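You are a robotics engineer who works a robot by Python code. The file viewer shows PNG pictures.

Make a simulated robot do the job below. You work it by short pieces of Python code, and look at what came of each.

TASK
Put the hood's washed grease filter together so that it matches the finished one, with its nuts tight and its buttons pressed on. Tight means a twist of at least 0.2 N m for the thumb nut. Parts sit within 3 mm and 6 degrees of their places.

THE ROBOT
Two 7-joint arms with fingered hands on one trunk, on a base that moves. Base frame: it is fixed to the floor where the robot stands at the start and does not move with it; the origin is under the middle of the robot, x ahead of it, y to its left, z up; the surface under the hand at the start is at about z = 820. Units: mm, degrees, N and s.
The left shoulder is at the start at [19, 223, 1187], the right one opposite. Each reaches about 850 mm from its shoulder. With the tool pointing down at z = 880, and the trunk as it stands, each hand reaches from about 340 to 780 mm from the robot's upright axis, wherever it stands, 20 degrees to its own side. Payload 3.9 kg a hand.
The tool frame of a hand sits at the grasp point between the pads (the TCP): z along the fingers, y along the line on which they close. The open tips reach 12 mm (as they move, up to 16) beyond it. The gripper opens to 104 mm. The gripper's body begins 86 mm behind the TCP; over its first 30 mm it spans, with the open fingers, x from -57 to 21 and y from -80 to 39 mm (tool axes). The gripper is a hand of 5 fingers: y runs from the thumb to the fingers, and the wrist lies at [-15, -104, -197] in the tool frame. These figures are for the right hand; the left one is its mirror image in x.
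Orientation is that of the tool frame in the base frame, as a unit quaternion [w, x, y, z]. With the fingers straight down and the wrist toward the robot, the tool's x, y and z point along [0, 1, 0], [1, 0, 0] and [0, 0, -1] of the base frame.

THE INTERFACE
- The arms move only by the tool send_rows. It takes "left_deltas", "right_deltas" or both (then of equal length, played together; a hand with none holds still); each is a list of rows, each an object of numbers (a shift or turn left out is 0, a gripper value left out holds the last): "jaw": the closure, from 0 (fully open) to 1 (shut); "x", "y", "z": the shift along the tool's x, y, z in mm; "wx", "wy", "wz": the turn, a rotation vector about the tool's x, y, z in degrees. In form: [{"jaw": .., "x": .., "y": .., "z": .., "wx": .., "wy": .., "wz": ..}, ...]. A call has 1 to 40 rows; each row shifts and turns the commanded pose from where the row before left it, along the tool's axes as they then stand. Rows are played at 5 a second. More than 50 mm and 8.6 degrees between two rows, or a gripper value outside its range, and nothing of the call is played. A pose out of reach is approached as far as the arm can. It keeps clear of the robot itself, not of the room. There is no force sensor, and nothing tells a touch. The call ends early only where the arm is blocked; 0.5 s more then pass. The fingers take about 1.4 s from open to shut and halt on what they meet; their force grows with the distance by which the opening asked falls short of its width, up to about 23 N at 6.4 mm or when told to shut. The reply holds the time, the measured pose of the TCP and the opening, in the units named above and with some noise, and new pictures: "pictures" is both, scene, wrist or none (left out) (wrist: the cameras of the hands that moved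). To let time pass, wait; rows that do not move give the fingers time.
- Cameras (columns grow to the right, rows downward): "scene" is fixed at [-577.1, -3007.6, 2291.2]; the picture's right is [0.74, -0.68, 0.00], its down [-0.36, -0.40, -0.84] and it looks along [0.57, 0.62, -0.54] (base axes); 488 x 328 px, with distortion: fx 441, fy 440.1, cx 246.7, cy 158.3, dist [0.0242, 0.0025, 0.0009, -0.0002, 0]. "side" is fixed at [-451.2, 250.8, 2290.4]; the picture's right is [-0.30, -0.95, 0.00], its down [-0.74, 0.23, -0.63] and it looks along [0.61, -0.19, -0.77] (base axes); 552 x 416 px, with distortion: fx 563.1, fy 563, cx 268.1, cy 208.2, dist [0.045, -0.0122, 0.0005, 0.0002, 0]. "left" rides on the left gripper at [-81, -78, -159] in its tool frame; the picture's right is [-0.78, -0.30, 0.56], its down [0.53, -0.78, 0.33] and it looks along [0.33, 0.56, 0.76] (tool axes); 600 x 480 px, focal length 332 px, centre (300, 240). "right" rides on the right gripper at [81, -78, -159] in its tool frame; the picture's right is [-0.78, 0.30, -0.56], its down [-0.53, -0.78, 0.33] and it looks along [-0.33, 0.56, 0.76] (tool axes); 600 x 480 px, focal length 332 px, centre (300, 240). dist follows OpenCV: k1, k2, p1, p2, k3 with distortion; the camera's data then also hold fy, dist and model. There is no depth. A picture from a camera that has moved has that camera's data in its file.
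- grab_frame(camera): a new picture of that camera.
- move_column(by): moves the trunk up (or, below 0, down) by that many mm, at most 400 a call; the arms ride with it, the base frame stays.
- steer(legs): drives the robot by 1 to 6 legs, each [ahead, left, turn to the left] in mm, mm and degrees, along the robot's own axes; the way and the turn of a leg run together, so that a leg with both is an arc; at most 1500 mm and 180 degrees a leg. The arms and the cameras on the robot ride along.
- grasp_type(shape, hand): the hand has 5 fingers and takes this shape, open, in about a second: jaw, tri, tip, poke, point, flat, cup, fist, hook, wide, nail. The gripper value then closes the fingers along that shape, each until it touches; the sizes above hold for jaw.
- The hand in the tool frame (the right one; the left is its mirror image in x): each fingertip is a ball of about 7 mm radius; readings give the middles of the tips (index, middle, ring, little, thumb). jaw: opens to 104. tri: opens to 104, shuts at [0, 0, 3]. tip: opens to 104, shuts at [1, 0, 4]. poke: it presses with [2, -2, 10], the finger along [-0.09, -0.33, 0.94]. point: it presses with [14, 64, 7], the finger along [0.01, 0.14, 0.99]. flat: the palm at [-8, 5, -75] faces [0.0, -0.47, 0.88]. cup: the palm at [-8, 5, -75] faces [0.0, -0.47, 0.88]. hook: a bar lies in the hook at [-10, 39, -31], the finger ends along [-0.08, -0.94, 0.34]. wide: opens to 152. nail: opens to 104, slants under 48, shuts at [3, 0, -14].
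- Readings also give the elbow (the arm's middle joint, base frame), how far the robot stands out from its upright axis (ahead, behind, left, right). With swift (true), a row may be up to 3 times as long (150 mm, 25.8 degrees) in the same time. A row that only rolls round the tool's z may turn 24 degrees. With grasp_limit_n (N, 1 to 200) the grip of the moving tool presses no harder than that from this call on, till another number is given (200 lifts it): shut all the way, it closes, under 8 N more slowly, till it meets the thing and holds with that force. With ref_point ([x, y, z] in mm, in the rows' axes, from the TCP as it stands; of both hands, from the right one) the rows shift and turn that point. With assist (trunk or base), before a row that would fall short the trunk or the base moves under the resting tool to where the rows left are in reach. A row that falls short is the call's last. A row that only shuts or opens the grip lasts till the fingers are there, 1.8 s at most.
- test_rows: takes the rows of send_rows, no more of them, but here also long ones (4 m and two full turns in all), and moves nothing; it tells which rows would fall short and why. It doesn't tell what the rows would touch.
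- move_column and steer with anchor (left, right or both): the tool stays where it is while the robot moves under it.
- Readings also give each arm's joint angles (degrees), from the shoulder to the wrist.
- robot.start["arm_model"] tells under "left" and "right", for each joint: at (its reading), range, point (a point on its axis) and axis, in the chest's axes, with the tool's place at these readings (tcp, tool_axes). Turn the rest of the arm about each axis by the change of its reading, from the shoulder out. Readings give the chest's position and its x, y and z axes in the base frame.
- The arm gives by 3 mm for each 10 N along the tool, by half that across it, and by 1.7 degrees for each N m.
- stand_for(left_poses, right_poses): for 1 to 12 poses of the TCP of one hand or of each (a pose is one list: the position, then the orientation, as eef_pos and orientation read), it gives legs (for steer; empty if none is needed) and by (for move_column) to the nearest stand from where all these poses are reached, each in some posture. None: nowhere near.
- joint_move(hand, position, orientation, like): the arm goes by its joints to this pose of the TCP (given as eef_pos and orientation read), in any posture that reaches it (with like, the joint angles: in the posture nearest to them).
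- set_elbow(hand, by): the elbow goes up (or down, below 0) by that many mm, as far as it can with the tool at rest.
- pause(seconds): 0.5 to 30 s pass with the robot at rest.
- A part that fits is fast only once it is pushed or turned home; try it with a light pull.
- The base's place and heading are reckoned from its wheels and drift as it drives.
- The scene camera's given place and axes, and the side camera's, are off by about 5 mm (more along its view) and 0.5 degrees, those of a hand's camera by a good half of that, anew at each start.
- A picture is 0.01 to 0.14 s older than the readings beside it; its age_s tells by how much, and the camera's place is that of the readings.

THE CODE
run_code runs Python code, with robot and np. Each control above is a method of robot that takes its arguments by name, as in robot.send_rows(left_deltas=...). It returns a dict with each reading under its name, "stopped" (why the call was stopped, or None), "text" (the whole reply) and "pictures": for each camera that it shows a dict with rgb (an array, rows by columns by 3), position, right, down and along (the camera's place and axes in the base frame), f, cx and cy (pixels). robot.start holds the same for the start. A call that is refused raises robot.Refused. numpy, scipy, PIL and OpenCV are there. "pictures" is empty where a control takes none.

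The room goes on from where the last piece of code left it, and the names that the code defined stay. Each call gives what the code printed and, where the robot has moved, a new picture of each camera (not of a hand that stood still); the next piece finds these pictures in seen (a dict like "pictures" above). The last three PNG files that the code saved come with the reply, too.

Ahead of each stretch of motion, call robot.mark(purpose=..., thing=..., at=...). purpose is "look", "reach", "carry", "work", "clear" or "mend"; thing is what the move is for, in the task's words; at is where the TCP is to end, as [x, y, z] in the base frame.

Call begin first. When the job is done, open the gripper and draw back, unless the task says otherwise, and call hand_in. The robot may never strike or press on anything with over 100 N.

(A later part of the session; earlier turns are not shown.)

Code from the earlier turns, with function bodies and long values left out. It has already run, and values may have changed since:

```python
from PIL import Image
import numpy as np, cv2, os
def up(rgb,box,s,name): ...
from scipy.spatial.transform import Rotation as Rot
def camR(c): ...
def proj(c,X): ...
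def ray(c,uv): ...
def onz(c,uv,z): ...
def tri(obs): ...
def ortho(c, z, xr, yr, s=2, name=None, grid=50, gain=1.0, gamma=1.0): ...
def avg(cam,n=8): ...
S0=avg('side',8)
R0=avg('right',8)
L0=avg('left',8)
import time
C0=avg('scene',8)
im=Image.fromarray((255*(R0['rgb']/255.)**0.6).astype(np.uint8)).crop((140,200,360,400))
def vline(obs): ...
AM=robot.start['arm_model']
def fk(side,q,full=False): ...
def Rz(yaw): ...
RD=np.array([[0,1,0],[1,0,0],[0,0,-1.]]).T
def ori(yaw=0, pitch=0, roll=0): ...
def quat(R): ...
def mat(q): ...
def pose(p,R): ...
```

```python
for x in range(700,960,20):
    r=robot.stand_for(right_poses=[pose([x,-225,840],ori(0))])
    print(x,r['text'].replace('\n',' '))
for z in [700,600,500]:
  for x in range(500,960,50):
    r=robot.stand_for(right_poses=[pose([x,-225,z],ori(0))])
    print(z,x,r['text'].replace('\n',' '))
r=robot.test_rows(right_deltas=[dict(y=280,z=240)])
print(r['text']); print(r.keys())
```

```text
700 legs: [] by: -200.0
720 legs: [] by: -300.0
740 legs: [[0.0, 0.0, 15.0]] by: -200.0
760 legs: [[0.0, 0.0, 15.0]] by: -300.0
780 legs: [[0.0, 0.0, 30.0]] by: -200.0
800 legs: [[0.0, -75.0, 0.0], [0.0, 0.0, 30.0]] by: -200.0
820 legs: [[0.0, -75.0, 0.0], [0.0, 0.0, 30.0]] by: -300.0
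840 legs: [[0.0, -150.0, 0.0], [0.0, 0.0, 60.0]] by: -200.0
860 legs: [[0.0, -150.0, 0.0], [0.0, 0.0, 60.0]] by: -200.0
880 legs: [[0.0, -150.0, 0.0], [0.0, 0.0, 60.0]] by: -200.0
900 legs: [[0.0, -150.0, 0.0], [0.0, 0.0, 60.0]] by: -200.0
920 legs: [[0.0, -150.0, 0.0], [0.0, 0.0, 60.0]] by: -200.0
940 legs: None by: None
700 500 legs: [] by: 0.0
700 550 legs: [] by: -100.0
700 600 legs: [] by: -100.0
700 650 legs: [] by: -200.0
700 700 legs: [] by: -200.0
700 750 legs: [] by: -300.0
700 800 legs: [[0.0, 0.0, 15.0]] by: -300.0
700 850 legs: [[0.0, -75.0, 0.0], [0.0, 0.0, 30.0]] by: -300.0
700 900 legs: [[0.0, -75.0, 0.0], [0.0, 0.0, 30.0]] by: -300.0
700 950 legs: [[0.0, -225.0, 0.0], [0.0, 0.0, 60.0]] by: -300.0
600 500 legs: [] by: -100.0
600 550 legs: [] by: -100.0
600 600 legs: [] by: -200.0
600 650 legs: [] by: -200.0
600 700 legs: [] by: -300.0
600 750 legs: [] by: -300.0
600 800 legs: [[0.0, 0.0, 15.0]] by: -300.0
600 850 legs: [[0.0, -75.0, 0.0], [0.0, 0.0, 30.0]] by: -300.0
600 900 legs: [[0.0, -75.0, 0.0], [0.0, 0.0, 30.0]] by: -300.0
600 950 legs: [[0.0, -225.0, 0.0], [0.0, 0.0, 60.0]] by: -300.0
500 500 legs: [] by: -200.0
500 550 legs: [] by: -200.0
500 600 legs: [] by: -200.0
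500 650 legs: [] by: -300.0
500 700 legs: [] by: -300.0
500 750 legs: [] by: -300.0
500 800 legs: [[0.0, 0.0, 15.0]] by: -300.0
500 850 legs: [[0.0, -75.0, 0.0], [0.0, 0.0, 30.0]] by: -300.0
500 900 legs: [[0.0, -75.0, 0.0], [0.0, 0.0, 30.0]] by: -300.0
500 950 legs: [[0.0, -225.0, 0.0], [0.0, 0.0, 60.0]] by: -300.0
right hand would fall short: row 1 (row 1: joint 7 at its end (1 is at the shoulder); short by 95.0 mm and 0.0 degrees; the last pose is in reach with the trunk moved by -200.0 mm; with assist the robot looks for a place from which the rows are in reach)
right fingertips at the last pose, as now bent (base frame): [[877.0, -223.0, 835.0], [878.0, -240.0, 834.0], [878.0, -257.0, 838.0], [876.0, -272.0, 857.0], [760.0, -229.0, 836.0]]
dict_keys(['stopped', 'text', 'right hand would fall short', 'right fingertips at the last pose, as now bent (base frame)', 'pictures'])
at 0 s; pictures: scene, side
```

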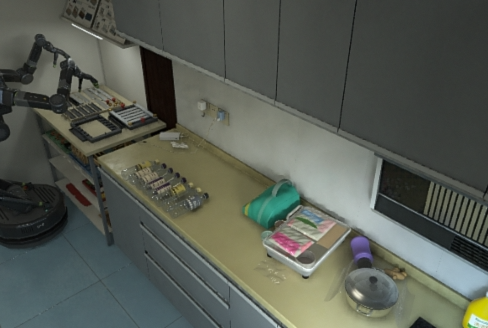

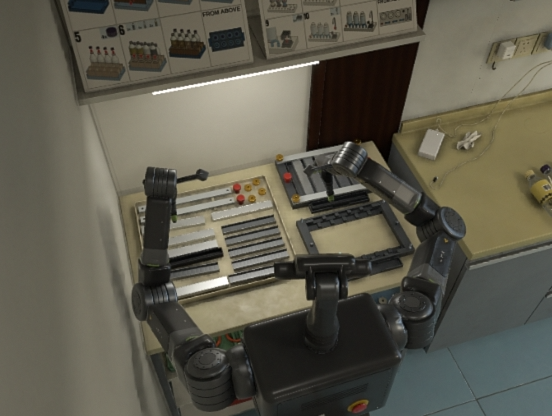

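```python
st=robot.start
def rows_between(p0,R0_,p1,R1_,n=1):
    rows=[]; Rp=R0_; pp=np.array(p0,float); rv=Rot.from_matrix(R0_.T@R1_).as_rotvec()
    for i in range(1,n+1):
        p=np.array(p0)+(np.array(p1)-np.array(p0))*i/n; R=R0_@Rot.from_rotvec(rv*i/n).as_matrix()
        d=Rp.T@(p-pp); w=np.degrees(Rot.from_matrix(Rp.T@R).as_rotvec())
        rows.append(dict(x=d[0],y=d[1],z=d[2],wx=w[0],wy=w[1],wz=w[2])); Rp=R; pp=p
    return rows
import re
for z in [1030,840,640]:
  for x in range(720,960,20):
    r=robot.test_rows(right_deltas=rows_between(st['right_eef_pos'],mat(st['right_orientation']),[x,-238,z],ori(0)))
    print(z,x,r['text'].split('\n')[0][:230])
```

```text
1030 720 every row is in reach
1030 740 every row is in reach
1030 760 right hand would fall short: row 1 (row 1: joint 7 at its end (1 is at the shoulder); short by 10.0 mm and 0.0 degrees; the last pose is in reach with the trunk moved by -50.0 mm; with assist the robot looks for a place from which
1030 780 right hand would fall short: row 1 (row 1: joint 7 at its end (1 is at the shoulder); short by 31.0 mm and 0.0 degrees; no clear posture reaches the last pose from here; it does with the base 100.0 mm ahead and 0.0 to the left; it
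1030 800 right hand would fall short: row 1 (row 1: joint 7 at its end (1 is at the shoulder); short by 51.0 mm and 0.0 degrees; no clear posture reaches the last pose from here; it does with the base 100.0 mm ahead and 0.0 to the left; wi
1030 820 right hand would fall short: row 1 (row 1: joint 7 at its end (1 is at the shoulder); short by 71.0 mm and 0.0 degrees; no clear posture reaches the last pose from here; it does with the base 100.0 mm ahead and 0.0 to the left and
1030 840 right hand would fall short: row 1 (row 1: joint 7 at its end (1 is at the shoulder); short by 91.0 mm and 0.0 degrees; no clear posture reaches the last pose from here; it does with the base 200.0 mm ahead and 0.0 to the left; wi
1030 860 right hand would fall short: row 1 (row 1: joint 7 at its end (1 is at the shoulder); short by 112.0 mm and 0.0 degrees; no clear posture reaches the last pose from here; it does with the base 200.0 mm ahead and 0.0 to the left; w
1030 880 right hand would fall short: row 1 (row 1: joint 7 at its end (1 is at the shoulder); short by 132.0 mm and 0.0 degrees; no clear posture reaches the last pose from here; it does with the base 200.0 mm ahead and 0.0 to the left; w
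1030 900 right hand would fall short: row 1 (row 1: joint 7 at its end (1 is at the shoulder); short by 152.0 mm and 0.0 degrees; no clear posture reaches the last pose from here; it does with the base 200.0 mm ahead and 0.0 to the left; w
1030 920 right hand would fall short: row 1 (row 1: joint 7 at its end (1 is at the shoulder); short by 172.0 mm and 0.0 degrees; no clear posture reaches the last pose from here; it does with the base 200.0 mm ahead and 0.0 to the left an
1030 940 right hand would fall short: row 1 (row 1: joint 7 at its end (1 is at the shoulder); short by 192.0 mm and 0.0 degrees; no clear posture reaches the last pose from here; it does with the base 300.0 mm ahead and 0.0 to the left; w
840 720 every row is in reach
840 740 right hand would fall short: row 1 (row 1: joint 7 at its end (1 is at the shoulder); short by 7.0 mm and 0.0 degrees; the last pose is in reach with the trunk moved by -150.0 mm; with assist the robot looks for a place from which
840 760 right hand would fall short: row 1 (row 1: joint 7 at its end (1 is at the shoulder); short by 31.0 mm and 0.0 degrees; the last pose is in reach with the trunk moved by -200.0 mm; with assist the robot looks for a place from whic
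840 780 right hand would fall short: row 1 (row 1: joint 7 at its end (1 is at the shoulder); short by 52.0 mm and 0.0 degrees; the last pose is in reach with the trunk moved by -100.0 mm; with assist the robot looks for a place from whic
840 800 right hand would fall short: row 1 (row 1: joint 7 at its end (1 is at the shoulder); short by 75.0 mm and 0.0 degrees; the last pose is in reach with the trunk moved by -150.0 mm; with assist the robot looks for a place from whic
840 820 right hand would fall short: row 1 (row 1: joint 7 at its end (1 is at the shoulder); short by 96.0 mm and 0.0 degrees; the last pose is in reach with the trunk moved by -200.0 mm; with assist the robot looks for a place from whic
840 840 right hand would fall short: row 1 (row 1: joint 7 at its end (1 is at the shoulder); short by 117.0 mm and 0.0 degrees; the last pose is in reach with the trunk moved by -250.0 mm; with assist the robot looks for a place from whi
840 860 right hand would fall short: row 1 (row 1: joint 7 at its end (1 is at the shoulder); short by 137.0 mm and 0.0 degrees; no clear posture reaches the last pose from here; it does with the base 100.0 mm ahead and 0.0 to the left an
840 880 right hand would fall short: row 1 (row 1: joint 7 at its end (1 is at the shoulder); short by 159.0 mm and 0.0 degrees; no clear posture reaches the last pose from here; it does with the base 100.0 mm ahead and 0.0 to the left an
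840 900 right hand would fall short: row 1 (row 1: joint 7 at its end (1 is at the shoulder); short by 179.0 mm and 0.0 degrees; no clear posture reaches the last pose from here; it does with the base 100.0 mm ahead and 0.0 to the left an
840 920 right hand would fall short: row 1 (row 1: joint 7 at its end (1 is at the shoulder); short by 198.0 mm and 0.0 degrees; no clear posture reaches the last pose from here; it does with the base 200.0 mm ahead and 0.0 to the left an
840 940 right hand would fall short: row 1 (row 1: joint 7 at its end (1 is at the shoulder); short by 218.0 mm and 0.0 degrees; no clear posture reaches the last pose from here; it does with the base 200.0 mm ahead and 0.0 to the left an
640 720 right hand would fall short: row 1 (row 1: joint 7 at its end (1 is at the shoulder); short by 81.0 mm and 0.0 degrees; the last pose is in reach with the trunk moved by -150.0 mm; with assist the robot looks for a place from whic
640 740 right hand would fall short: row 1 (row 1: joint 7 at its end (1 is at the shoulder); short by 101.0 mm and 0.0 degrees; the last pose is in reach with the trunk moved by -200.0 mm; with assist the robot looks for a place from whi
640 760 right hand would fall short: row 1 (row 1: joint 7 at its end (1 is at the shoulder); short by 121.0 mm and 0.0 degrees; the last pose is in reach with the trunk moved by -200.0 mm; with assist the robot looks for a place from whi
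640 780 right hand would fall short: row 1 (row 1: joint 7 at its end (1 is at the shoulder); short by 142.0 mm and 0.0 degrees; the last pose is in reach with the trunk moved by -250.0 mm; with assist the robot looks for a place from whi
640 800 right hand would fall short: row 1 (row 1: joint 7 at its end (1 is at the shoulder); short by 162.0 mm and 0.0 degrees; the last pose is in reach with the trunk moved by -250.0 mm; with assist the robot looks for a place from whi
640 820 right hand would fall short: row 1 (row 1: joint 7 at its end (1 is at the shoulder); short by 183.0 mm and 0.0 degrees; the last pose is in reach with the trunk moved by -300.0 mm; with assist the robot looks for a place from whi
640 840 right hand would fall short: row 1 (row 1: joint 7 at its end (1 is at the shoulder); short by 203.0 mm and 0.0 degrees; the last pose is in reach with the trunk moved by -300.0 mm; with assist the robot looks for a place from whi
640 860 right hand would fall short: row 1 (row 1: joint 7 at its end (1 is at the shoulder); short by 221.0 mm and 0.0 degrees; the last pose is in reach with the trunk moved by -300.0 mm; with assist the robot looks for a place from whi
640 880 right hand would fall short: row 1 (row 1: joint 7 at its end (1 is at the shoulder); short by 242.0 mm and 0.0 degrees; the last pose is in reach with the trunk moved by -300.0 mm; with assist the robot looks for a place from whi
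640 900 right hand would fall short: row 1 (row 1: joint 7 at its end (1 is at the shoulder); short by 261.0 mm and 0.0 degrees; no clear posture reaches the last pose from here; it does with the base 100.0 mm ahead and 0.0 to the left an
640 920 right hand would fall short: row 1 (row 1: joint 7 at its end (1 is at the shoulder); short by 279.0 mm and 0.0 degrees; no clear posture reaches the last pose from here; it does with the base 100.0 mm ahead and 0.0 to the left an
640 940 right hand would fall short: row 1 (row 1: joint 7 at its end (1 is at the shoulder); short by 298.0 mm and 0.0 degrees; no clear posture reaches the last pose from here; it does with the base 100.0 mm ahead and 0.0 to the left an
at 0 s; pictures: scene, side
```

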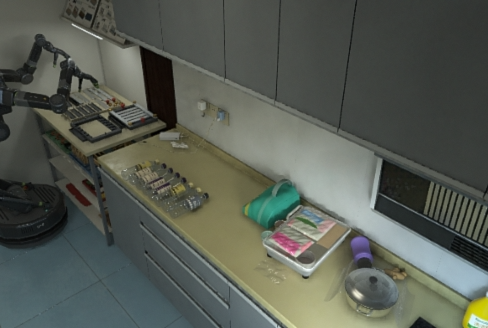

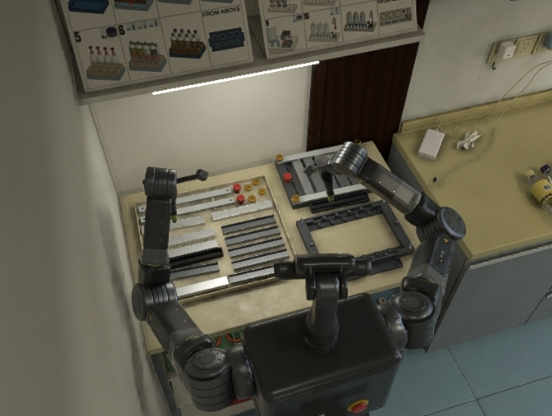

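```python
def chestpose(bx,by,hd,dz):
    # rough model of the bowing trunk
    pit=1.85+0.06*(-dz); Rc=Rz(hd)@Rot.from_euler('y',pit,degrees=True).as_matrix()
    sh=np.array([bx,by,0])+Rz(hd)@np.array([19+0.38*(-dz),0,1187+dz])
    return sh-Rc@np.array([37.7,0.6,0.6]),Rc
def ik(side,ch,p,R,q0,iters=60,ez=None,w=None,lim=True):
    cp,Rc=ch; pt=Rc.T@(np.array(p)-cp); Rt=Rc.T@R; q=np.array(q0,float); rg=np.array(AM[side]['range'])
    for it in range(iters):
        T,A,pts,axs=fk(side,q,True)
        e=np.r_[pt-T,200*Rot.from_matrix(Rt@A.T).as_rotvec()]
        J=np.vstack([np.cross(axs,T-pts).T,200*axs.T])
        if np.linalg.norm(e)<0.05: break
        act=np.ones(7,bool)
        for k in range(3):
            Ja=J*act; dq=np.degrees(Ja.T@np.linalg.solve(Ja@Ja.T+25*np.eye(6),e))
            bad=((q<=rg[:,0]+1e-6)&(dq<0))|((q>=rg[:,1]-1e-6)&(dq>0))
            if not lim or not (bad&act).any(): break
            act&=~bad
        m=np.abs(dq).max()
        if m>12: dq*=12/m
        q=q+dq
        if lim: q=np.clip(q,rg[:,0],rg[:,1])
    T,A,pts,axs=fk(side,q,True)
    err=np.linalg.norm(np.r_[pt-T,200*Rot.from_matrix(Rt@A.T).as_rotvec()])
    return q,err,(Rc@pts.T).T+cp
def selfmotion(side,ch,p,R,q0,step=6,n=45):
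    q,err,pts=ik(side,ch,p,R,q0,100,lim=False)
    if err>1: return []
    out=[(q,pts)]
    for sg in (1,-1):
        qq=q.copy(); prev=None; L=[]
        for i in range(n):
            T,A,pt,axs=fk(side,qq,True); J=np.vstack([np.cross(axs,T-pt).T,200*axs.T]); nv=np.linalg.svd(J)[2][-1]
            if prev is None: nv*=sg*np.sign(nv[2])
            elif nv@prev<0: nv=-nv
            prev=nv; qq,err,pts=ik(side,ch,p,R,qq+step*nv,6,lim=False)
            if err>1: break
            L.append((qq.copy(),pts))
        out=out+L if sg==1 else L[::-1]+out
    return out
def clear(pts,ch):
    # clearance of arm from wall, table, chest
    seg=np.vstack([np.linspace(pts[1],pts[3],6)[1:],np.linspace(pts[3],pts[5],6)[1:]])
    wall=375-(seg[:,1].max()+65)
    dx=np.maximum(305-seg[:,0],0); dzz=np.maximum(seg[:,2]-850,0); tab=np.hypot(dx,dzz).min()-65
    loc=(seg[2:]-ch[0])@ch[1]; d=np.maximum(np.abs(loc-[0,0,-50])-[130,150,150],0); che=np.linalg.norm(d,axis=1).min()-55
    return wall,tab,che
def jm(side,q):
    rg=np.array(AM[side]['range']); return np.minimum(q-rg[:,0],rg[:,1]-q).min()
QL=np.array(st['left_joint angles']); QR=np.array(st['right_joint angles'])
def report(side,ch,poses,q0):
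    for nm,p,yaw in poses:
        s=selfmotion(side,ch,p,ori(yaw),q0)
        ok=[(q,pts) for q,pts in s if jm(side,q)>3]; good=[(q,pts) for q,pts in ok if min(clear(pts,ch))>15]
        if good:
            m=good[len(good)//2]
            print(f'{nm:8s} inlim {len(ok):2d} good {len(good):2d} elbow z ok {min(x[1][3][2] for x in ok):.0f}-{max(x[1][3][2] for x in ok):.0f} good {min(x[1][3][2] for x in good):.0f}-{max(x[1][3][2] for x in good):.0f} q',m[0].round().astype(int),m[1][3].round())
        else: print(f'{nm:8s} NONE',len(s),len(ok))
LP=[('T6',[533,200,835],0),('C5',[470,200,835],0),('C2',[730,215,835],0),('C1',[718,-22,835],0),('T1',[460,0,835],0),('T5',[652,-28,835],0),('s1',[505,-230,845],-90),('s6',[505,-450,845],-90),('drip',[368,-335,835],0),('barF',[822,152,840],0),('barpN',[404,-340,850],0),('barpF',[604,-340,850],0),('nut',[820,-105,840],-15)]
RP=[('C1',[718,-22,835],0),('T1',[460,0,835],0),('T5',[652,-28,835],0),('s1',[505,-230,845],90),('s6',[505,-450,845],90),('nut',[820,-105,840],15)]
t0=time.time()
for stand in [(0,-130,0,-100),(0,-160,-20,-100)]:
    ch=chestpose(*stand); print(stand); report('left',ch,LP,QL); print(' right'); report('right',ch,RP,QR)
print(time.time()-t0)
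```

```text
(0, -130, 0, -100)
T6       inlim 56 good  1 elbow z ok 813-1247 good 860-860 q [ 34  37  -6 110  35 -92  16] [190. 289. 860.]
C5       inlim 53 good  3 elbow z ok 793-1238 good 816-834 q [  23   32    7  123   32 -100   12] [151. 267. 825.]
C2       inlim 69 good 69 elbow z ok 943-1150 good 943-1150 q [ 67  13   3  50  12 -74 -11] [342. 170. 944.]
C1       inlim 39 good 30 elbow z ok 921-1165 good 930-1165 q [ 87  18 -80  59  52 -63  46] [ 370.  174. 1033.]
T1       inlim 39 good 10 elbow z ok 786-1238 good 922-1238 q [ 118   38 -125  128   49  -66  103] [ 312.  282. 1168.]
T5       inlim 39 good 24 elbow z ok 870-1201 good 934-1201 q [ 93  27 -93  81  54 -65  64] [ 358.  221. 1063.]
s1       inlim 37 good 26 elbow z ok 881-1191 good 935-1191 q [ 96  12 -96  78 108 -51 -31] [ 381.  142. 1075.]
s6       NONE 0 0
drip     inlim  8 good  8 elbow z ok 975-1083 good 975-1083 q [  85  -19  -91   92   42 -105  105] [ 353.  -31. 1019.]
barF     NONE 0 0
barpN    inlim 12 good 12 elbow z ok 956-1115 good 956-1115 q [  86  -18  -88   87   41 -103   98] [ 355.  -28. 1023.]
barpF    NONE 91 0
nut      NONE 0 0
 right
C1       NONE 0 0
T1       inlim 23 good 19 elbow z ok 925-1240 good 937-1207 q [  95   -3  -97   95 -130   90  -79] [ 382. -314. 1071.]
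T5       inlim 23 good 23 elbow z ok 983-1162 good 983-1162 q [  97   -8 -102   52 -118   64 -109] [ 379. -290. 1081.]
s1       NONE 91 0
s6       NONE 91 0
nut      NONE 0 0
(0, -160, -20, -100)
T6       inlim 54 good 26 elbow z ok 799-1291 good 859-1291 q [ 104   -2  105  119  -51  -81 -104] [ 439.  -76. 1115.]
C5       inlim 40 good 27 elbow z ok 791-1292 good 819-1292 q [  97   -2  101  130  -47  -94 -109] [ 441.  -75. 1077.]
C2       inlim 76 good 59 elbow z ok 893-1209 good 931-1209 q [ 43  59 -10  71  50 -70   8] [333. 254. 958.]
C1       inlim 57 good 33 elbow z ok 859-1214 good 930-1214 q [ 77  55 -68  86  49 -69  53] [ 399.  206. 1020.]
T1       NONE 91 0
T5       inlim 52 good 26 elbow z ok 825-1236 good 934-1177 q [ 86  63 -84 103  50 -70  68] [ 381.  239. 1054.]
s1       inlim 40 good 28 elbow z ok 835-1221 good 941-1221 q [ 101   47 -102  103  101  -44  -19] [ 431.  159. 1094.]
s6       inlim 38 good 29 elbow z ok 904-1186 good 936-1186 q [ 97   9 -97  68 100 -47 -14] [ 447.  -54. 1079.]
drip     inlim 17 good 13 elbow z ok 1044-1283 good 1044-1240 q [ 110    1 -110  114   66  -93  135] [ 428.  -93. 1148.]
barF     inlim 69 good 69 elbow z ok 972-1136 good 972-1136 q [ 69  32  10  40  13 -70 -11] [427. 109. 973.]
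barpN    inlim 20 good 15 elbow z ok 1032-1297 good 1032-1252 q [ 110    5 -108  110   65  -92  127] [ 435.  -74. 1149.]
barpF    inlim 37 good 26 elbow z ok 883-1218 good 935-1218 q [ 95  14 -94  78  51 -83  89] [ 453.  -27. 1072.]
nut      inlim 68 good 68 elbow z ok 967-1136 good 967-1136 q [ 73  10   6  42   3 -70  -7] [431. -19. 967.]
 right
C1       NONE 0 0
T1       NONE 91 0
T5       NONE 0 0
s1       NONE 91 0
s6       NONE 91 0
nut      NONE 0 0
3.2509963512420654
at 0 s; pictures: none, as the robot has not moved
```

```python
def overlay(c,polys,box,s,name,gamma=0.7):
    im=Image.fromarray((255*(c['rgb']/255.)**gamma).astype(np.uint8)).crop(box); im=np.array(im.resize((int(im.width*s),int(im.height*s)),Image.BICUBIC))
    for P_,col in polys:
        uv=(proj(c,P_)-np.array(box[:2])+0.5)*s-0.5
        if len(uv)==1: cv2.drawMarker(im,tuple(int(round(v)) for v in uv[0]),col,cv2.MARKER_CROSS,9,1)
        else: cv2.polylines(im,[np.round(uv*16).astype(np.int32)],False,col,1,cv2.LINE_AA,4)
    if name: Image.fromarray(im).save(name)
    return im
def circ(c,r,n=48):
    a=np.linspace(0,2*np.pi,n+1); return np.array(c)+np.stack([r*np.cos(a),r*np.sin(a),0*a],1)
overlay(C0,[(circ([0,0,40],300),(255,0,0)),(circ([0,0,280],300),(0,255,0)),(np.array([[305,370,820],[305,-570,820],[305,-570,0],[305,370,0]]),(255,255,0))],(0,100,140,270),7,'a.png')
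t0=time.time()
for stand in [(0,-200,-20,-100),(0,-200,-30,-60),(0,-180,-25,-100)]:
    ch=chestpose(*stand); print(stand); report('left',ch,LP+[('nNL',[404,-193,860],0),('nNL',[404,-193,860],-150),('nFL',[604,-193,860],20),('nFL',[604,-193,860],-130),('nFR',[604,-490,860],0),('nFR',[604,-490,860],-100),('nNR',[404,-490,860],-10),('nNR',[404,-490,860],-140)],QL)
print(robot.stand_for(left_poses=[pose([430,-50,1000],ori(-20))])['text'])
```

```text
(0, -200, -20, -100)
T6       inlim 53 good 32 elbow z ok 807-1293 good 861-1293 q [  96    3   99  114  -48  -89 -101] [ 449.  -84. 1074.]
C5       inlim 41 good 34 elbow z ok 793-1296 good 813-1296 q [  89    4   96  124  -44 -102 -105] [ 447.  -77. 1033.]
C2       inlim 76 good 62 elbow z ok 907-1199 good 934-1199 q [ 42  56   0  65  48 -72  -2] [335. 206. 949.]
C1       inlim 68 good 44 elbow z ok 858-1220 good 931-1220 q [ 60  54 -42  86  43 -75  41] [377. 173. 972.]
T1       NONE 91 0
T5       inlim 58 good 32 elbow z ok 824-1245 good 938-1245 q [ 74  68 -70 104  49 -70  60] [ 356.  222. 1036.]
s1       inlim 38 good 27 elbow z ok 834-1207 good 939-1207 q [ 97  54 -98 107 101 -47 -23] [ 413.  155. 1083.]
s6       inlim 40 good 28 elbow z ok 883-1199 good 935-1199 q [ 98  16 -99  77 100 -45 -12] [ 455.  -53. 1086.]
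drip     inlim 19 good 14 elbow z ok 1049-1307 good 1049-1262 q [ 111    6 -112  122   65  -93  138] [ 437. -104. 1155.]
barF     inlim 68 good 68 elbow z ok 992-1119 good 992-1119 q [ 73  35  11  33  14 -67 -17] [429.  85. 992.]
barpN    inlim 22 good 17 elbow z ok 1037-1318 good 1037-1285 q [ 114    9 -113  118   66  -88  131] [ 437.  -86. 1173.]
barpF    inlim 40 good 26 elbow z ok 866-1232 good 931-1232 q [ 96  21 -95  86  52 -83  90] [ 457.  -26. 1078.]
nut      inlim 69 good 69 elbow z ok 960-1143 good 960-1143 q [ 71  14   4  45   9 -72  -8] [432. -31. 960.]
nNL      NONE 91 0
nNL      inlim 28 good 26 elbow z ok 911-1223 good 936-1223 q [ 96  50 -93 109 123 -76 -77] [ 423.  138. 1078.]
nFL      inlim 29 good 24 elbow z ok 838-1238 good 951-1238 q [ 98  40 -96 103  53 -93 104] [ 445.   82. 1087.]
nFL      inlim 33 good 33 elbow z ok 963-1169 good 963-1169 q [ 83  35 -65  60 109 -95 -85] [ 444.   61. 1024.]
nFR      inlim 29 good 29 elbow z ok 976-1162 good 976-1162 q [ 94  -9 -89  46  50 -80  79] [ 405. -187. 1066.]
nFR      NONE 0 0
nNR      inlim 22 good 19 elbow z ok 956-1240 good 956-1209 q [ 97  -7 -94  88  54 -95 105] [ 413. -175. 1080.]
nNR      inlim 29 good 27 elbow z ok 928-1153 good 933-1153 q [ 87   0 -77  62 106 -77 -61] [ 426. -140. 1030.]
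(0, -200, -30, -60)
T6       inlim 59 good 39 elbow z ok 832-1310 good 863-1310 q [ 79  15 101 113 -37 -96 -97] [ 458.  -86. 1038.]
C5       inlim 43 good 38 elbow z ok 818-1309 good 829-1309 q [  77   17  104  122  -36 -104 -106] [ 457.  -74. 1027.]
C2       inlim 86 good 80 elbow z ok 926-1226 good 932-1226 q [ 15  60  23  66  50 -67  -4] [330. 197. 973.]
C1       inlim 77 good 57 elbow z ok 873-1250 good 933-1250 q [ 31  57 -15  90  38 -74  38] [368. 161. 973.]
T1       NONE 91 0
T5       inlim 84 good 60 elbow z ok 843-1280 good 935-1280 q [ 17  62  -8 106  37 -77  49] [336. 197. 980.]
s1       inlim 40 good 30 elbow z ok 845-1199 good 934-1199 q [ 74  67 -80 110  92 -49 -22] [ 415.  156. 1077.]
s6       inlim 46 good 32 elbow z ok 890-1229 good 937-1229 q [  92   29 -101   84   93  -41   -8] [ 474.  -53. 1108.]
drip     inlim 19 good 17 elbow z ok 819-1302 good 1067-1302 q [ 110   11 -123  125   62  -88  148] [ 446. -144. 1198.]
barF     inlim 69 good 69 elbow z ok 998-1148 good 998-1148 q [ 56  47  14  38  25 -65 -15] [ 426.   92. 1001.]
barpN    inlim 20 good 18 elbow z ok 828-1305 good 1055-1305 q [ 107   19 -118  122   60  -90  137] [ 461. -107. 1183.]
barpF    inlim 42 good 27 elbow z ok 875-1240 good 932-1240 q [ 86  34 -92  92  45 -84  93] [ 473.  -25. 1082.]
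nut      inlim 69 good 69 elbow z ok 961-1176 good 961-1176 q [ 58  26   7  52  14 -71  -7] [432. -25. 963.]
nNL      NONE 91 0
nNL      inlim 31 good 29 elbow z ok 916-1217 good 940-1217 q [ 81  63 -85 113 117 -74 -77] [ 428.  138. 1087.]
nFL      inlim 37 good 27 elbow z ok 851-1240 good 948-1240 q [ 86  53 -90 107  46 -94 106] [ 455.   83. 1091.]
nFL      inlim 38 good 38 elbow z ok 968-1195 good 968-1195 q [ 70  49 -58  67 107 -92 -85] [ 449.   69. 1039.]
nFR      inlim 36 good 36 elbow z ok 959-1200 good 959-1200 q [ 80   4 -74  57  33 -87  79] [ 426. -181. 1045.]
nFR      inlim 49 good 49 elbow z ok 1015-1148 good 1015-1148 q [ 74   3 -32  35  61 -77 -55] [ 420. -180. 1026.]
nNR      inlim 28 good 23 elbow z ok 879-1285 good 973-1270 q [  96    3 -104   93   56  -91  114] [ 432. -192. 1128.]
nNR      inlim 32 good 30 elbow z ok 928-1186 good 932-1186 q [ 78  13 -75  70 102 -74 -59] [ 445. -136. 1038.]
(0, -180, -25, -100)
T6       inlim 48 good 30 elbow z ok 801-1299 good 863-1299 q [ 100    8  102  118  -50  -87 -106] [ 465.  -79. 1095.]
C5       inlim 38 good 31 elbow z ok 790-1299 good 814-1299 q [  92    9   99  128  -46 -101 -110] [ 465.  -71. 1051.]
C2       inlim 82 good 65 elbow z ok 892-1220 good 932-1220 q [ 27  67   2  71  57 -66   7] [329. 246. 974.]
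C1       inlim 76 good 51 elbow z ok 849-1235 good 932-1235 q [ 49  55 -28  91  39 -79  41] [386. 175. 950.]
T1       NONE 91 0
T5       inlim 64 good 36 elbow z ok 818-1257 good 940-1257 q [ 67  73 -63 107  48 -71  63] [ 370.  232. 1035.]
s1       inlim 38 good 27 elbow z ok 829-1201 good 937-1201 q [ 95  58 -95 110  97 -48 -18] [ 430.  162. 1076.]
s6       inlim 43 good 30 elbow z ok 878-1209 good 931-1209 q [ 100   20 -102   80   99  -43   -8] [ 470.  -51. 1095.]
drip     inlim 19 good 14 elbow z ok 1059-1309 good 1059-1267 q [ 113    7 -113  122   67  -92  141] [ 444. -115. 1163.]
barF     inlim 70 good 70 elbow z ok 961-1148 good 961-1148 q [ 64  39  16  45  15 -72 -14] [433.  95. 961.]
barpN    inlim 21 good 17 elbow z ok 1046-1316 good 1046-1288 q [ 116   11 -115  118   68  -88  134] [ 446.  -96. 1180.]
barpF    inlim 41 good 25 elbow z ok 862-1229 good 937-1229 q [ 98  24 -97  88  53 -84  93] [ 473.  -25. 1085.]
nut      inlim 69 good 69 elbow z ok 940-1159 good 940-1159 q [ 66  18   6  53   9 -76  -7] [439. -24. 940.]
nNL      NONE 91 0
nNL      inlim 30 good 27 elbow z ok 896-1221 good 932-1221 q [ 96  55 -94 111 123 -73 -75] [ 441.  142. 1080.]
nFL      inlim 28 good 23 elbow z ok 834-1240 good 970-1240 q [ 102   43 -101  105   56  -93  108] [ 463.   82. 1103.]
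nFL      inlim 33 good 33 elbow z ok 953-1173 good 953-1173 q [ 82  42 -66  66 111 -92 -81] [ 458.   78. 1025.]
nFR      inlim 31 good 31 elbow z ok 966-1164 good 966-1164 q [ 92  -5 -84  48  45 -84  80] [ 418. -183. 1055.]
nFR      inlim 42 good 42 elbow z ok 1033-1102 good 1033-1102 q [ 87  -7 -42  21  70 -75 -57] [ 416. -183. 1042.]
nNR      inlim 22 good 19 elbow z ok 966-1244 good 966-1215 q [ 99  -4 -96  88  56 -95 107] [ 422. -180. 1090.]
nNR      inlim 31 good 27 elbow z ok 923-1160 good 932-1160 q [ 88   4 -79  64 108 -75 -59] [ 441. -137. 1037.]
legs: []
by: 0.0
at 0 s; pictures: scene, side, a.png
```

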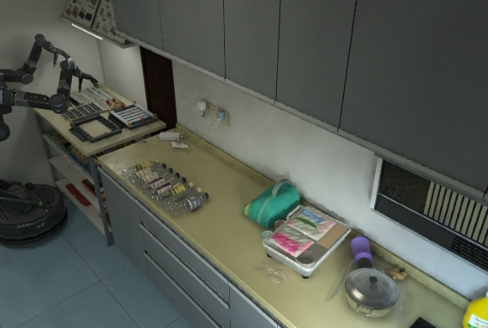

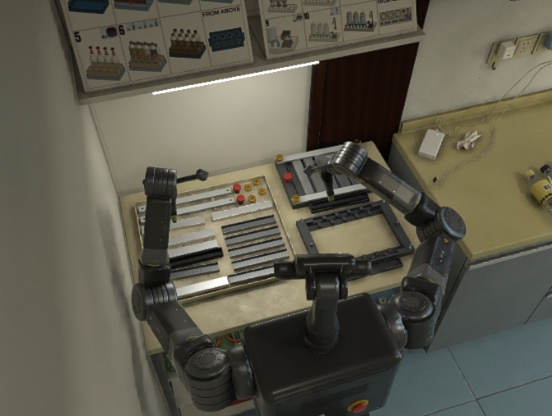

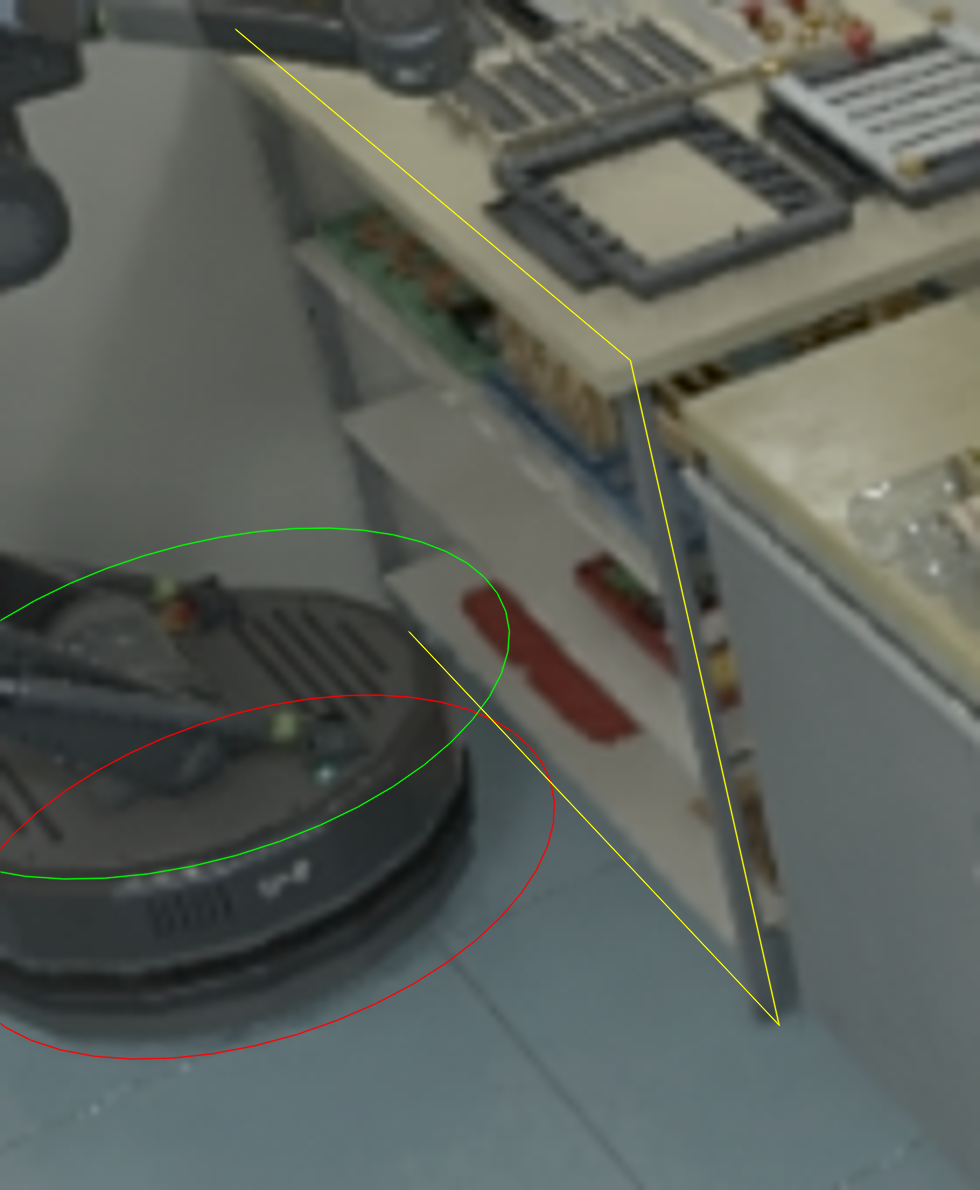

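```python
robot.mark(purpose='reach',thing='first lower baffle channel (stand for tray and frame)',at=[600,-185,1121])
r=robot.steer(legs=[[28,-188,-20]])
print(r['text'])
S1=avg('side',8); R1=avg('right',8); L1=avg('left',8)
ortho(S1,830,(300,950),(-600,400),1.4,'a.png',gamma=0.8)
ortho(R1,840,(300,950),(-650,-100),2,'b.png',gamma=0.7)
ortho(L1,840,(300,950),(-650,0),2,'c.png',gamma=0.7)
```

```text
t: 2.1
left_eef_pos: [599.2, -180.9, 1122.1]
left_orientation: [-0.002, 0.818, 0.575, -0.001]
left_finger_gap: 103.6
left_shape: jaw
left_fingertips: [[-6.1, 57.7, 2.9], [10.7, 59.7, 4.0], [27.6, 59.6, -0.6], [43.0, 57.1, -18.9], [-0.4, -58.1, 1.6]]
left_joint angles: [66.2, 15.9, -16.3, 93.6, 23.6, -115.4, 18.4]
left_elbow: [394.1, -2.0, 1065.6]
right_eef_pos: [426.6, -586.0, 1076.9]
right_orientation: [-0.002, 0.818, 0.575, 0.0]
right_finger_gap: 103.7
right_shape: jaw
right_fingertips: [[5.0, 57.6, 3.2], [-11.5, 58.8, 4.2], [-27.8, 58.2, -0.1], [-43.2, 57.3, -18.5], [0.2, -59.0, 2.3]]
right_joint angles: [74.9, 44.3, -49.9, 102.8, -125.2, 94.4, -136.3]
right_elbow: [86.8, -688.6, 1127.4]
trunk travel left (down, up): [-302.0, 89.0]
robot x, y, heading: [-3.1, -189.4, -19.7]
stands out: [642.0, 365.0, 373.0, 523.0]
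chest position: [-22.8, -182.5, 1187.3]
chest axes: [[0.9405, -0.3384, -0.0322], [0.3386, 0.9409, 0.0018], [0.0297, -0.0126, 0.9995]]
at 2 s; pictures: scene, right, left, side, a.png, b.png, c.png
```

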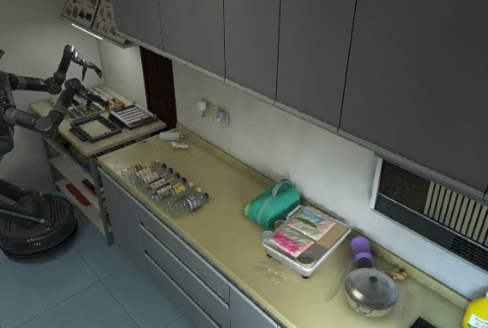

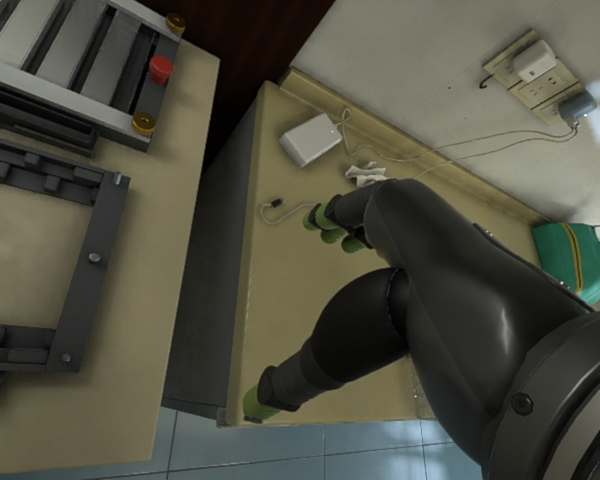

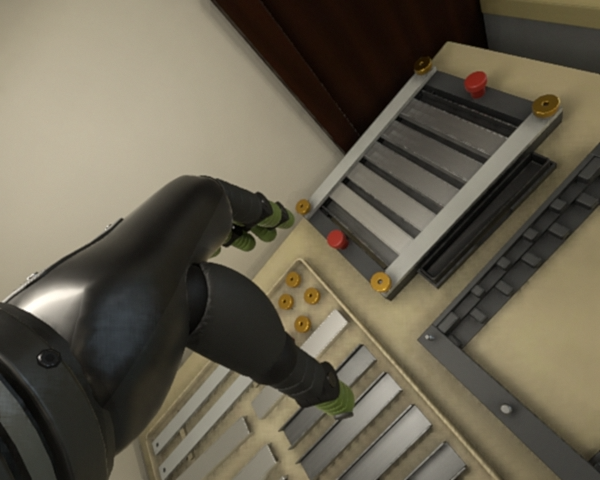

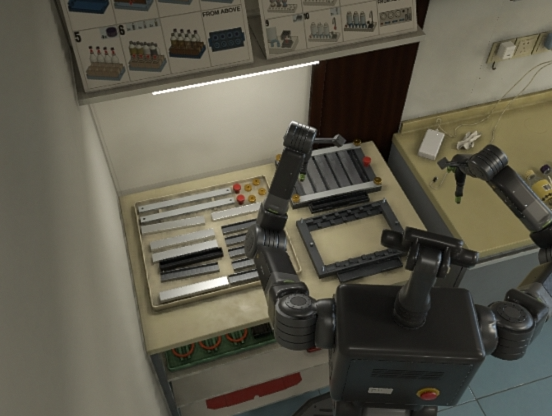

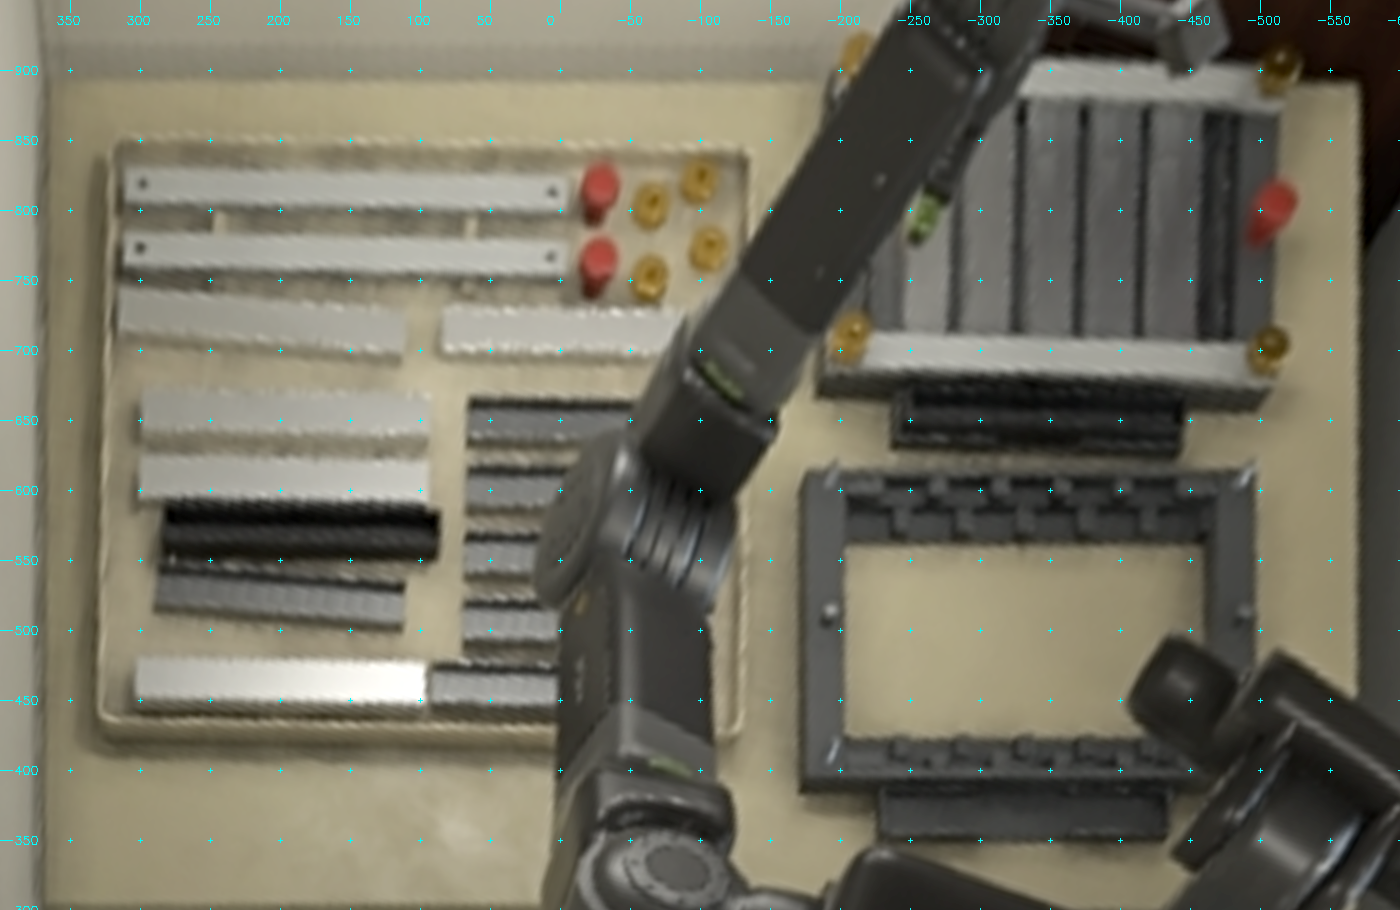

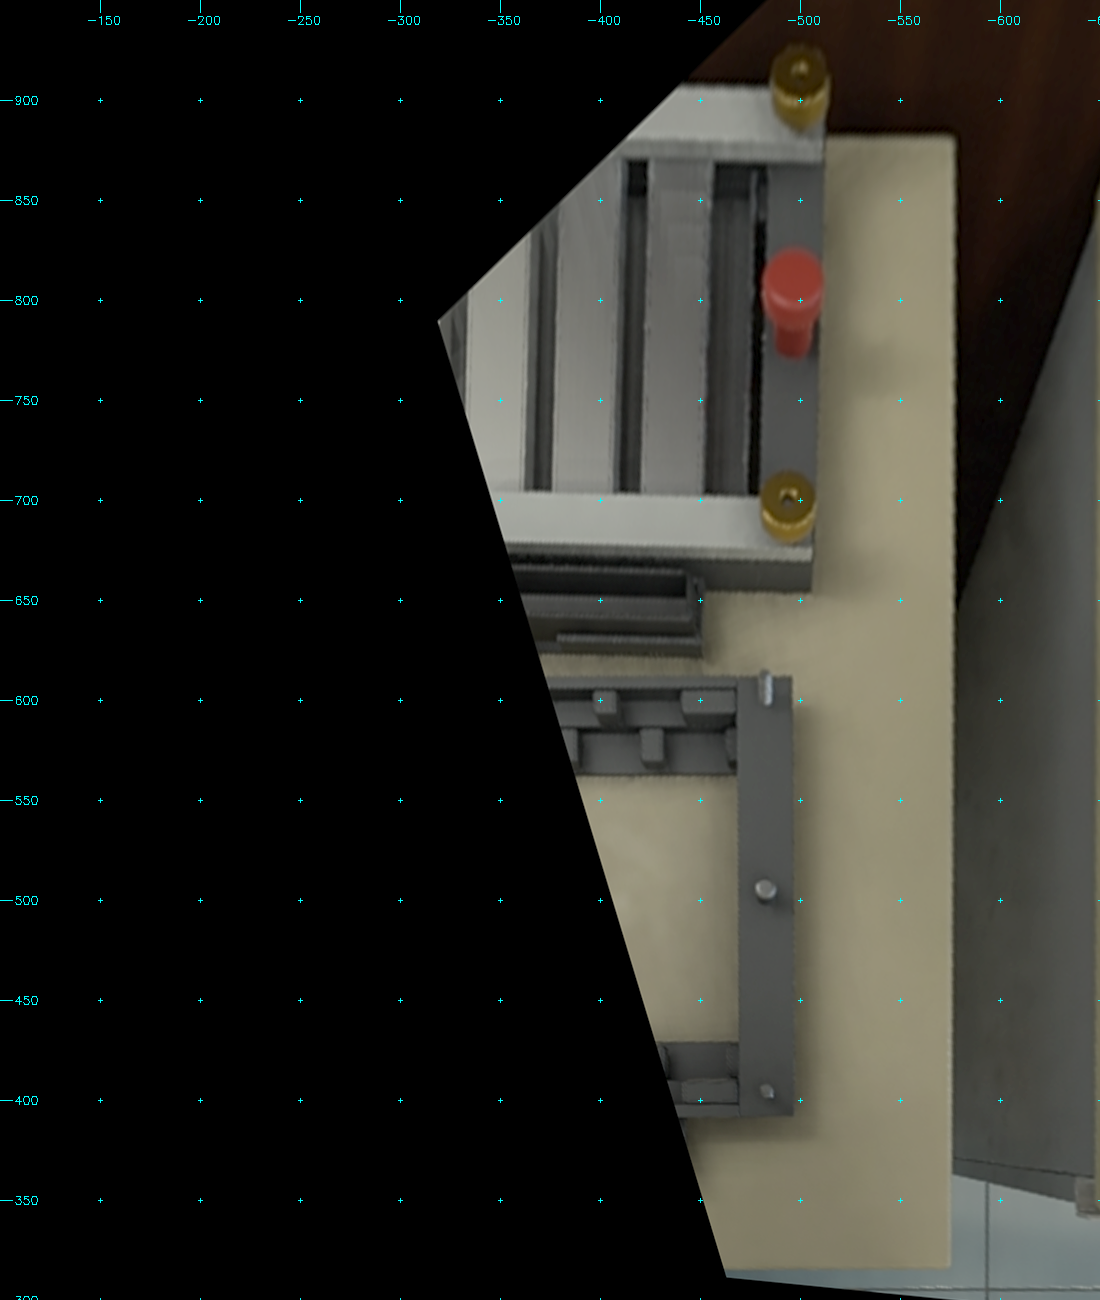

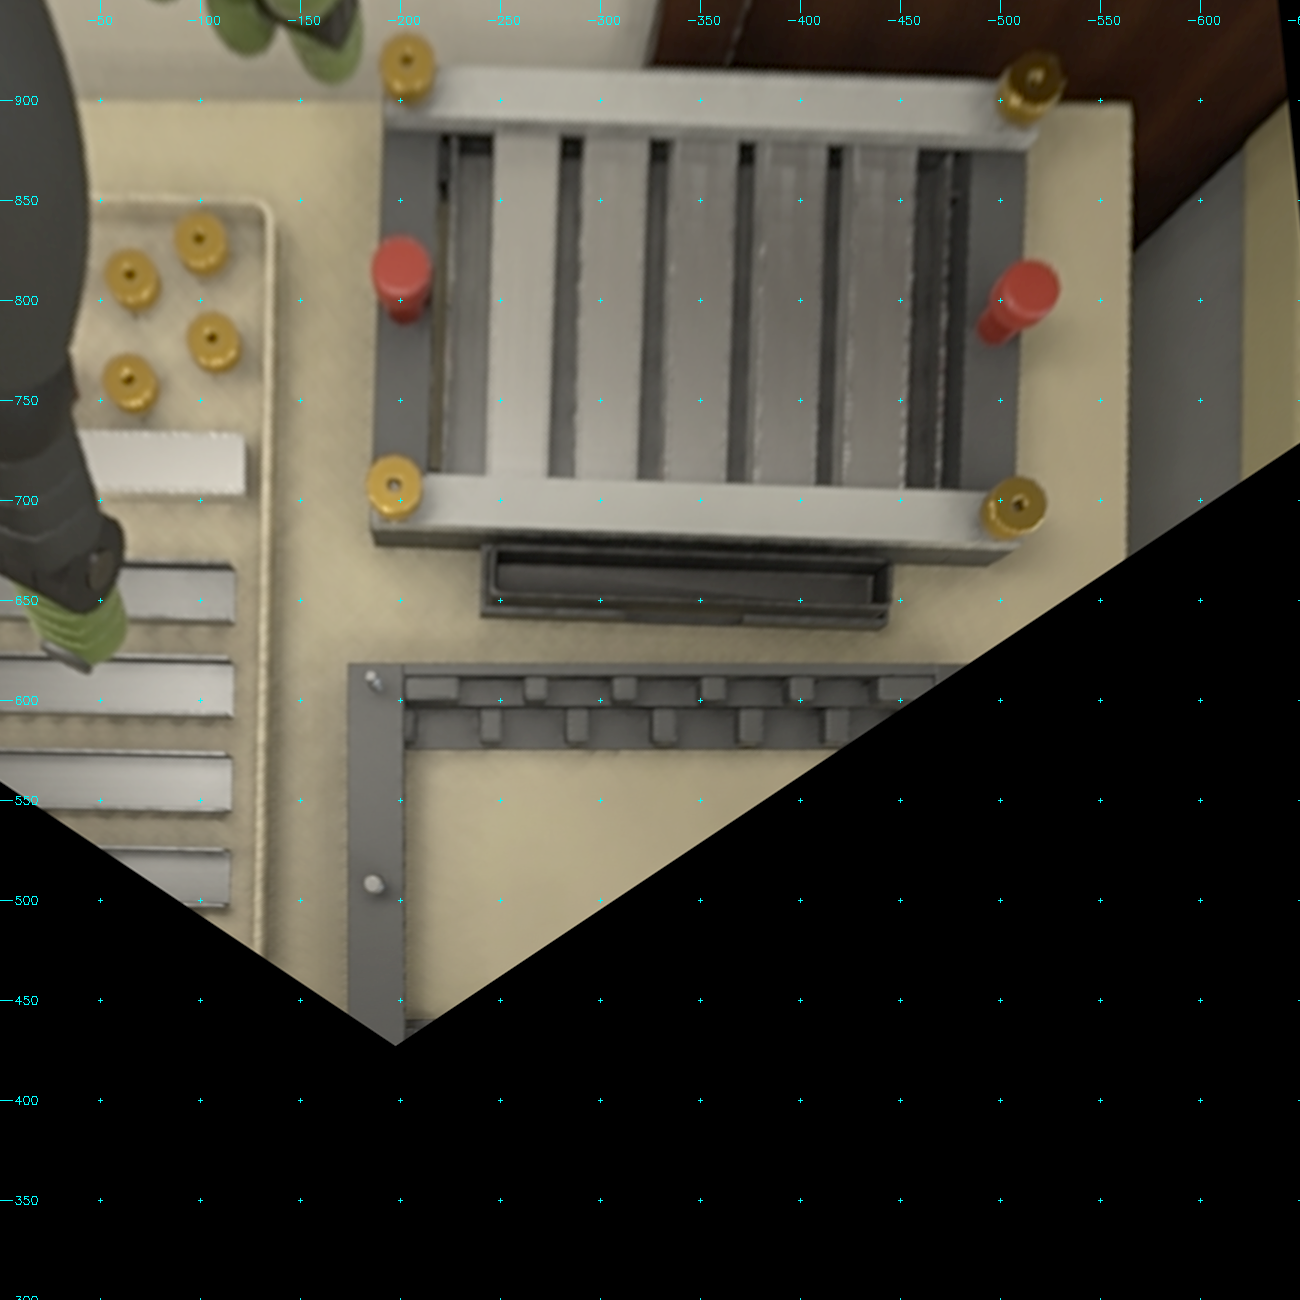

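```python
def zoom(c,box,s,name=None,gamma=0.6,tick=10,polys=(),gain=1.0):
    a=(255*np.clip(gain*c['rgb']/255.,0,1)**gamma).astype(np.uint8)
    im=Image.fromarray(a).crop(box); im=np.array(im.resize((int(im.width*s),int(im.height*s)),Image.BICUBIC))
    f=lambda u,o:int(round((u-o+0.5)*s-0.5))
    for P_,col in polys:
        uv=(proj(c,P_)-np.array(box[:2])+0.5)*s-0.5
        if np.abs(uv).max()>1e5: continue
        if len(uv)==1: cv2.drawMarker(im,tuple(int(round(v)) for v in uv[0]),col,cv2.MARKER_CROSS,9,1)
        else: cv2.polylines(im,[np.round(uv*16).astype(np.int32)],False,col,1,cv2.LINE_AA,4)
    if tick:
        for u in range(int(np.ceil(box[0]/tick)*tick),box[2],tick):
            cv2.line(im,(f(u,box[0]),0),(f(u,box[0]),6),(0,255,255),1); cv2.putText(im,str(u),(f(u,box[0])-12,18),0,0.38,(0,255,255),1)
        for v in range(int(np.ceil(box[1]/tick)*tick),box[3],tick):
            cv2.line(im,(0,f(v,box[1])),(6,f(v,box[1])),(0,255,255),1); cv2.putText(im,str(v),(8,f(v,box[1])+4),0,0.38,(0,255,255),1)
    if name: Image.fromarray(im).save(name)
    return im
zoom(L1,(400,140,600,430),5,'a.png')
zoom(R1,(0,100,180,390),5,'b.png',gamma=0.5)
zoom(R0,(30,250,310,480),5,'c.png')
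```

```text
at 2 s; pictures: a.png, b.png, c.png
```

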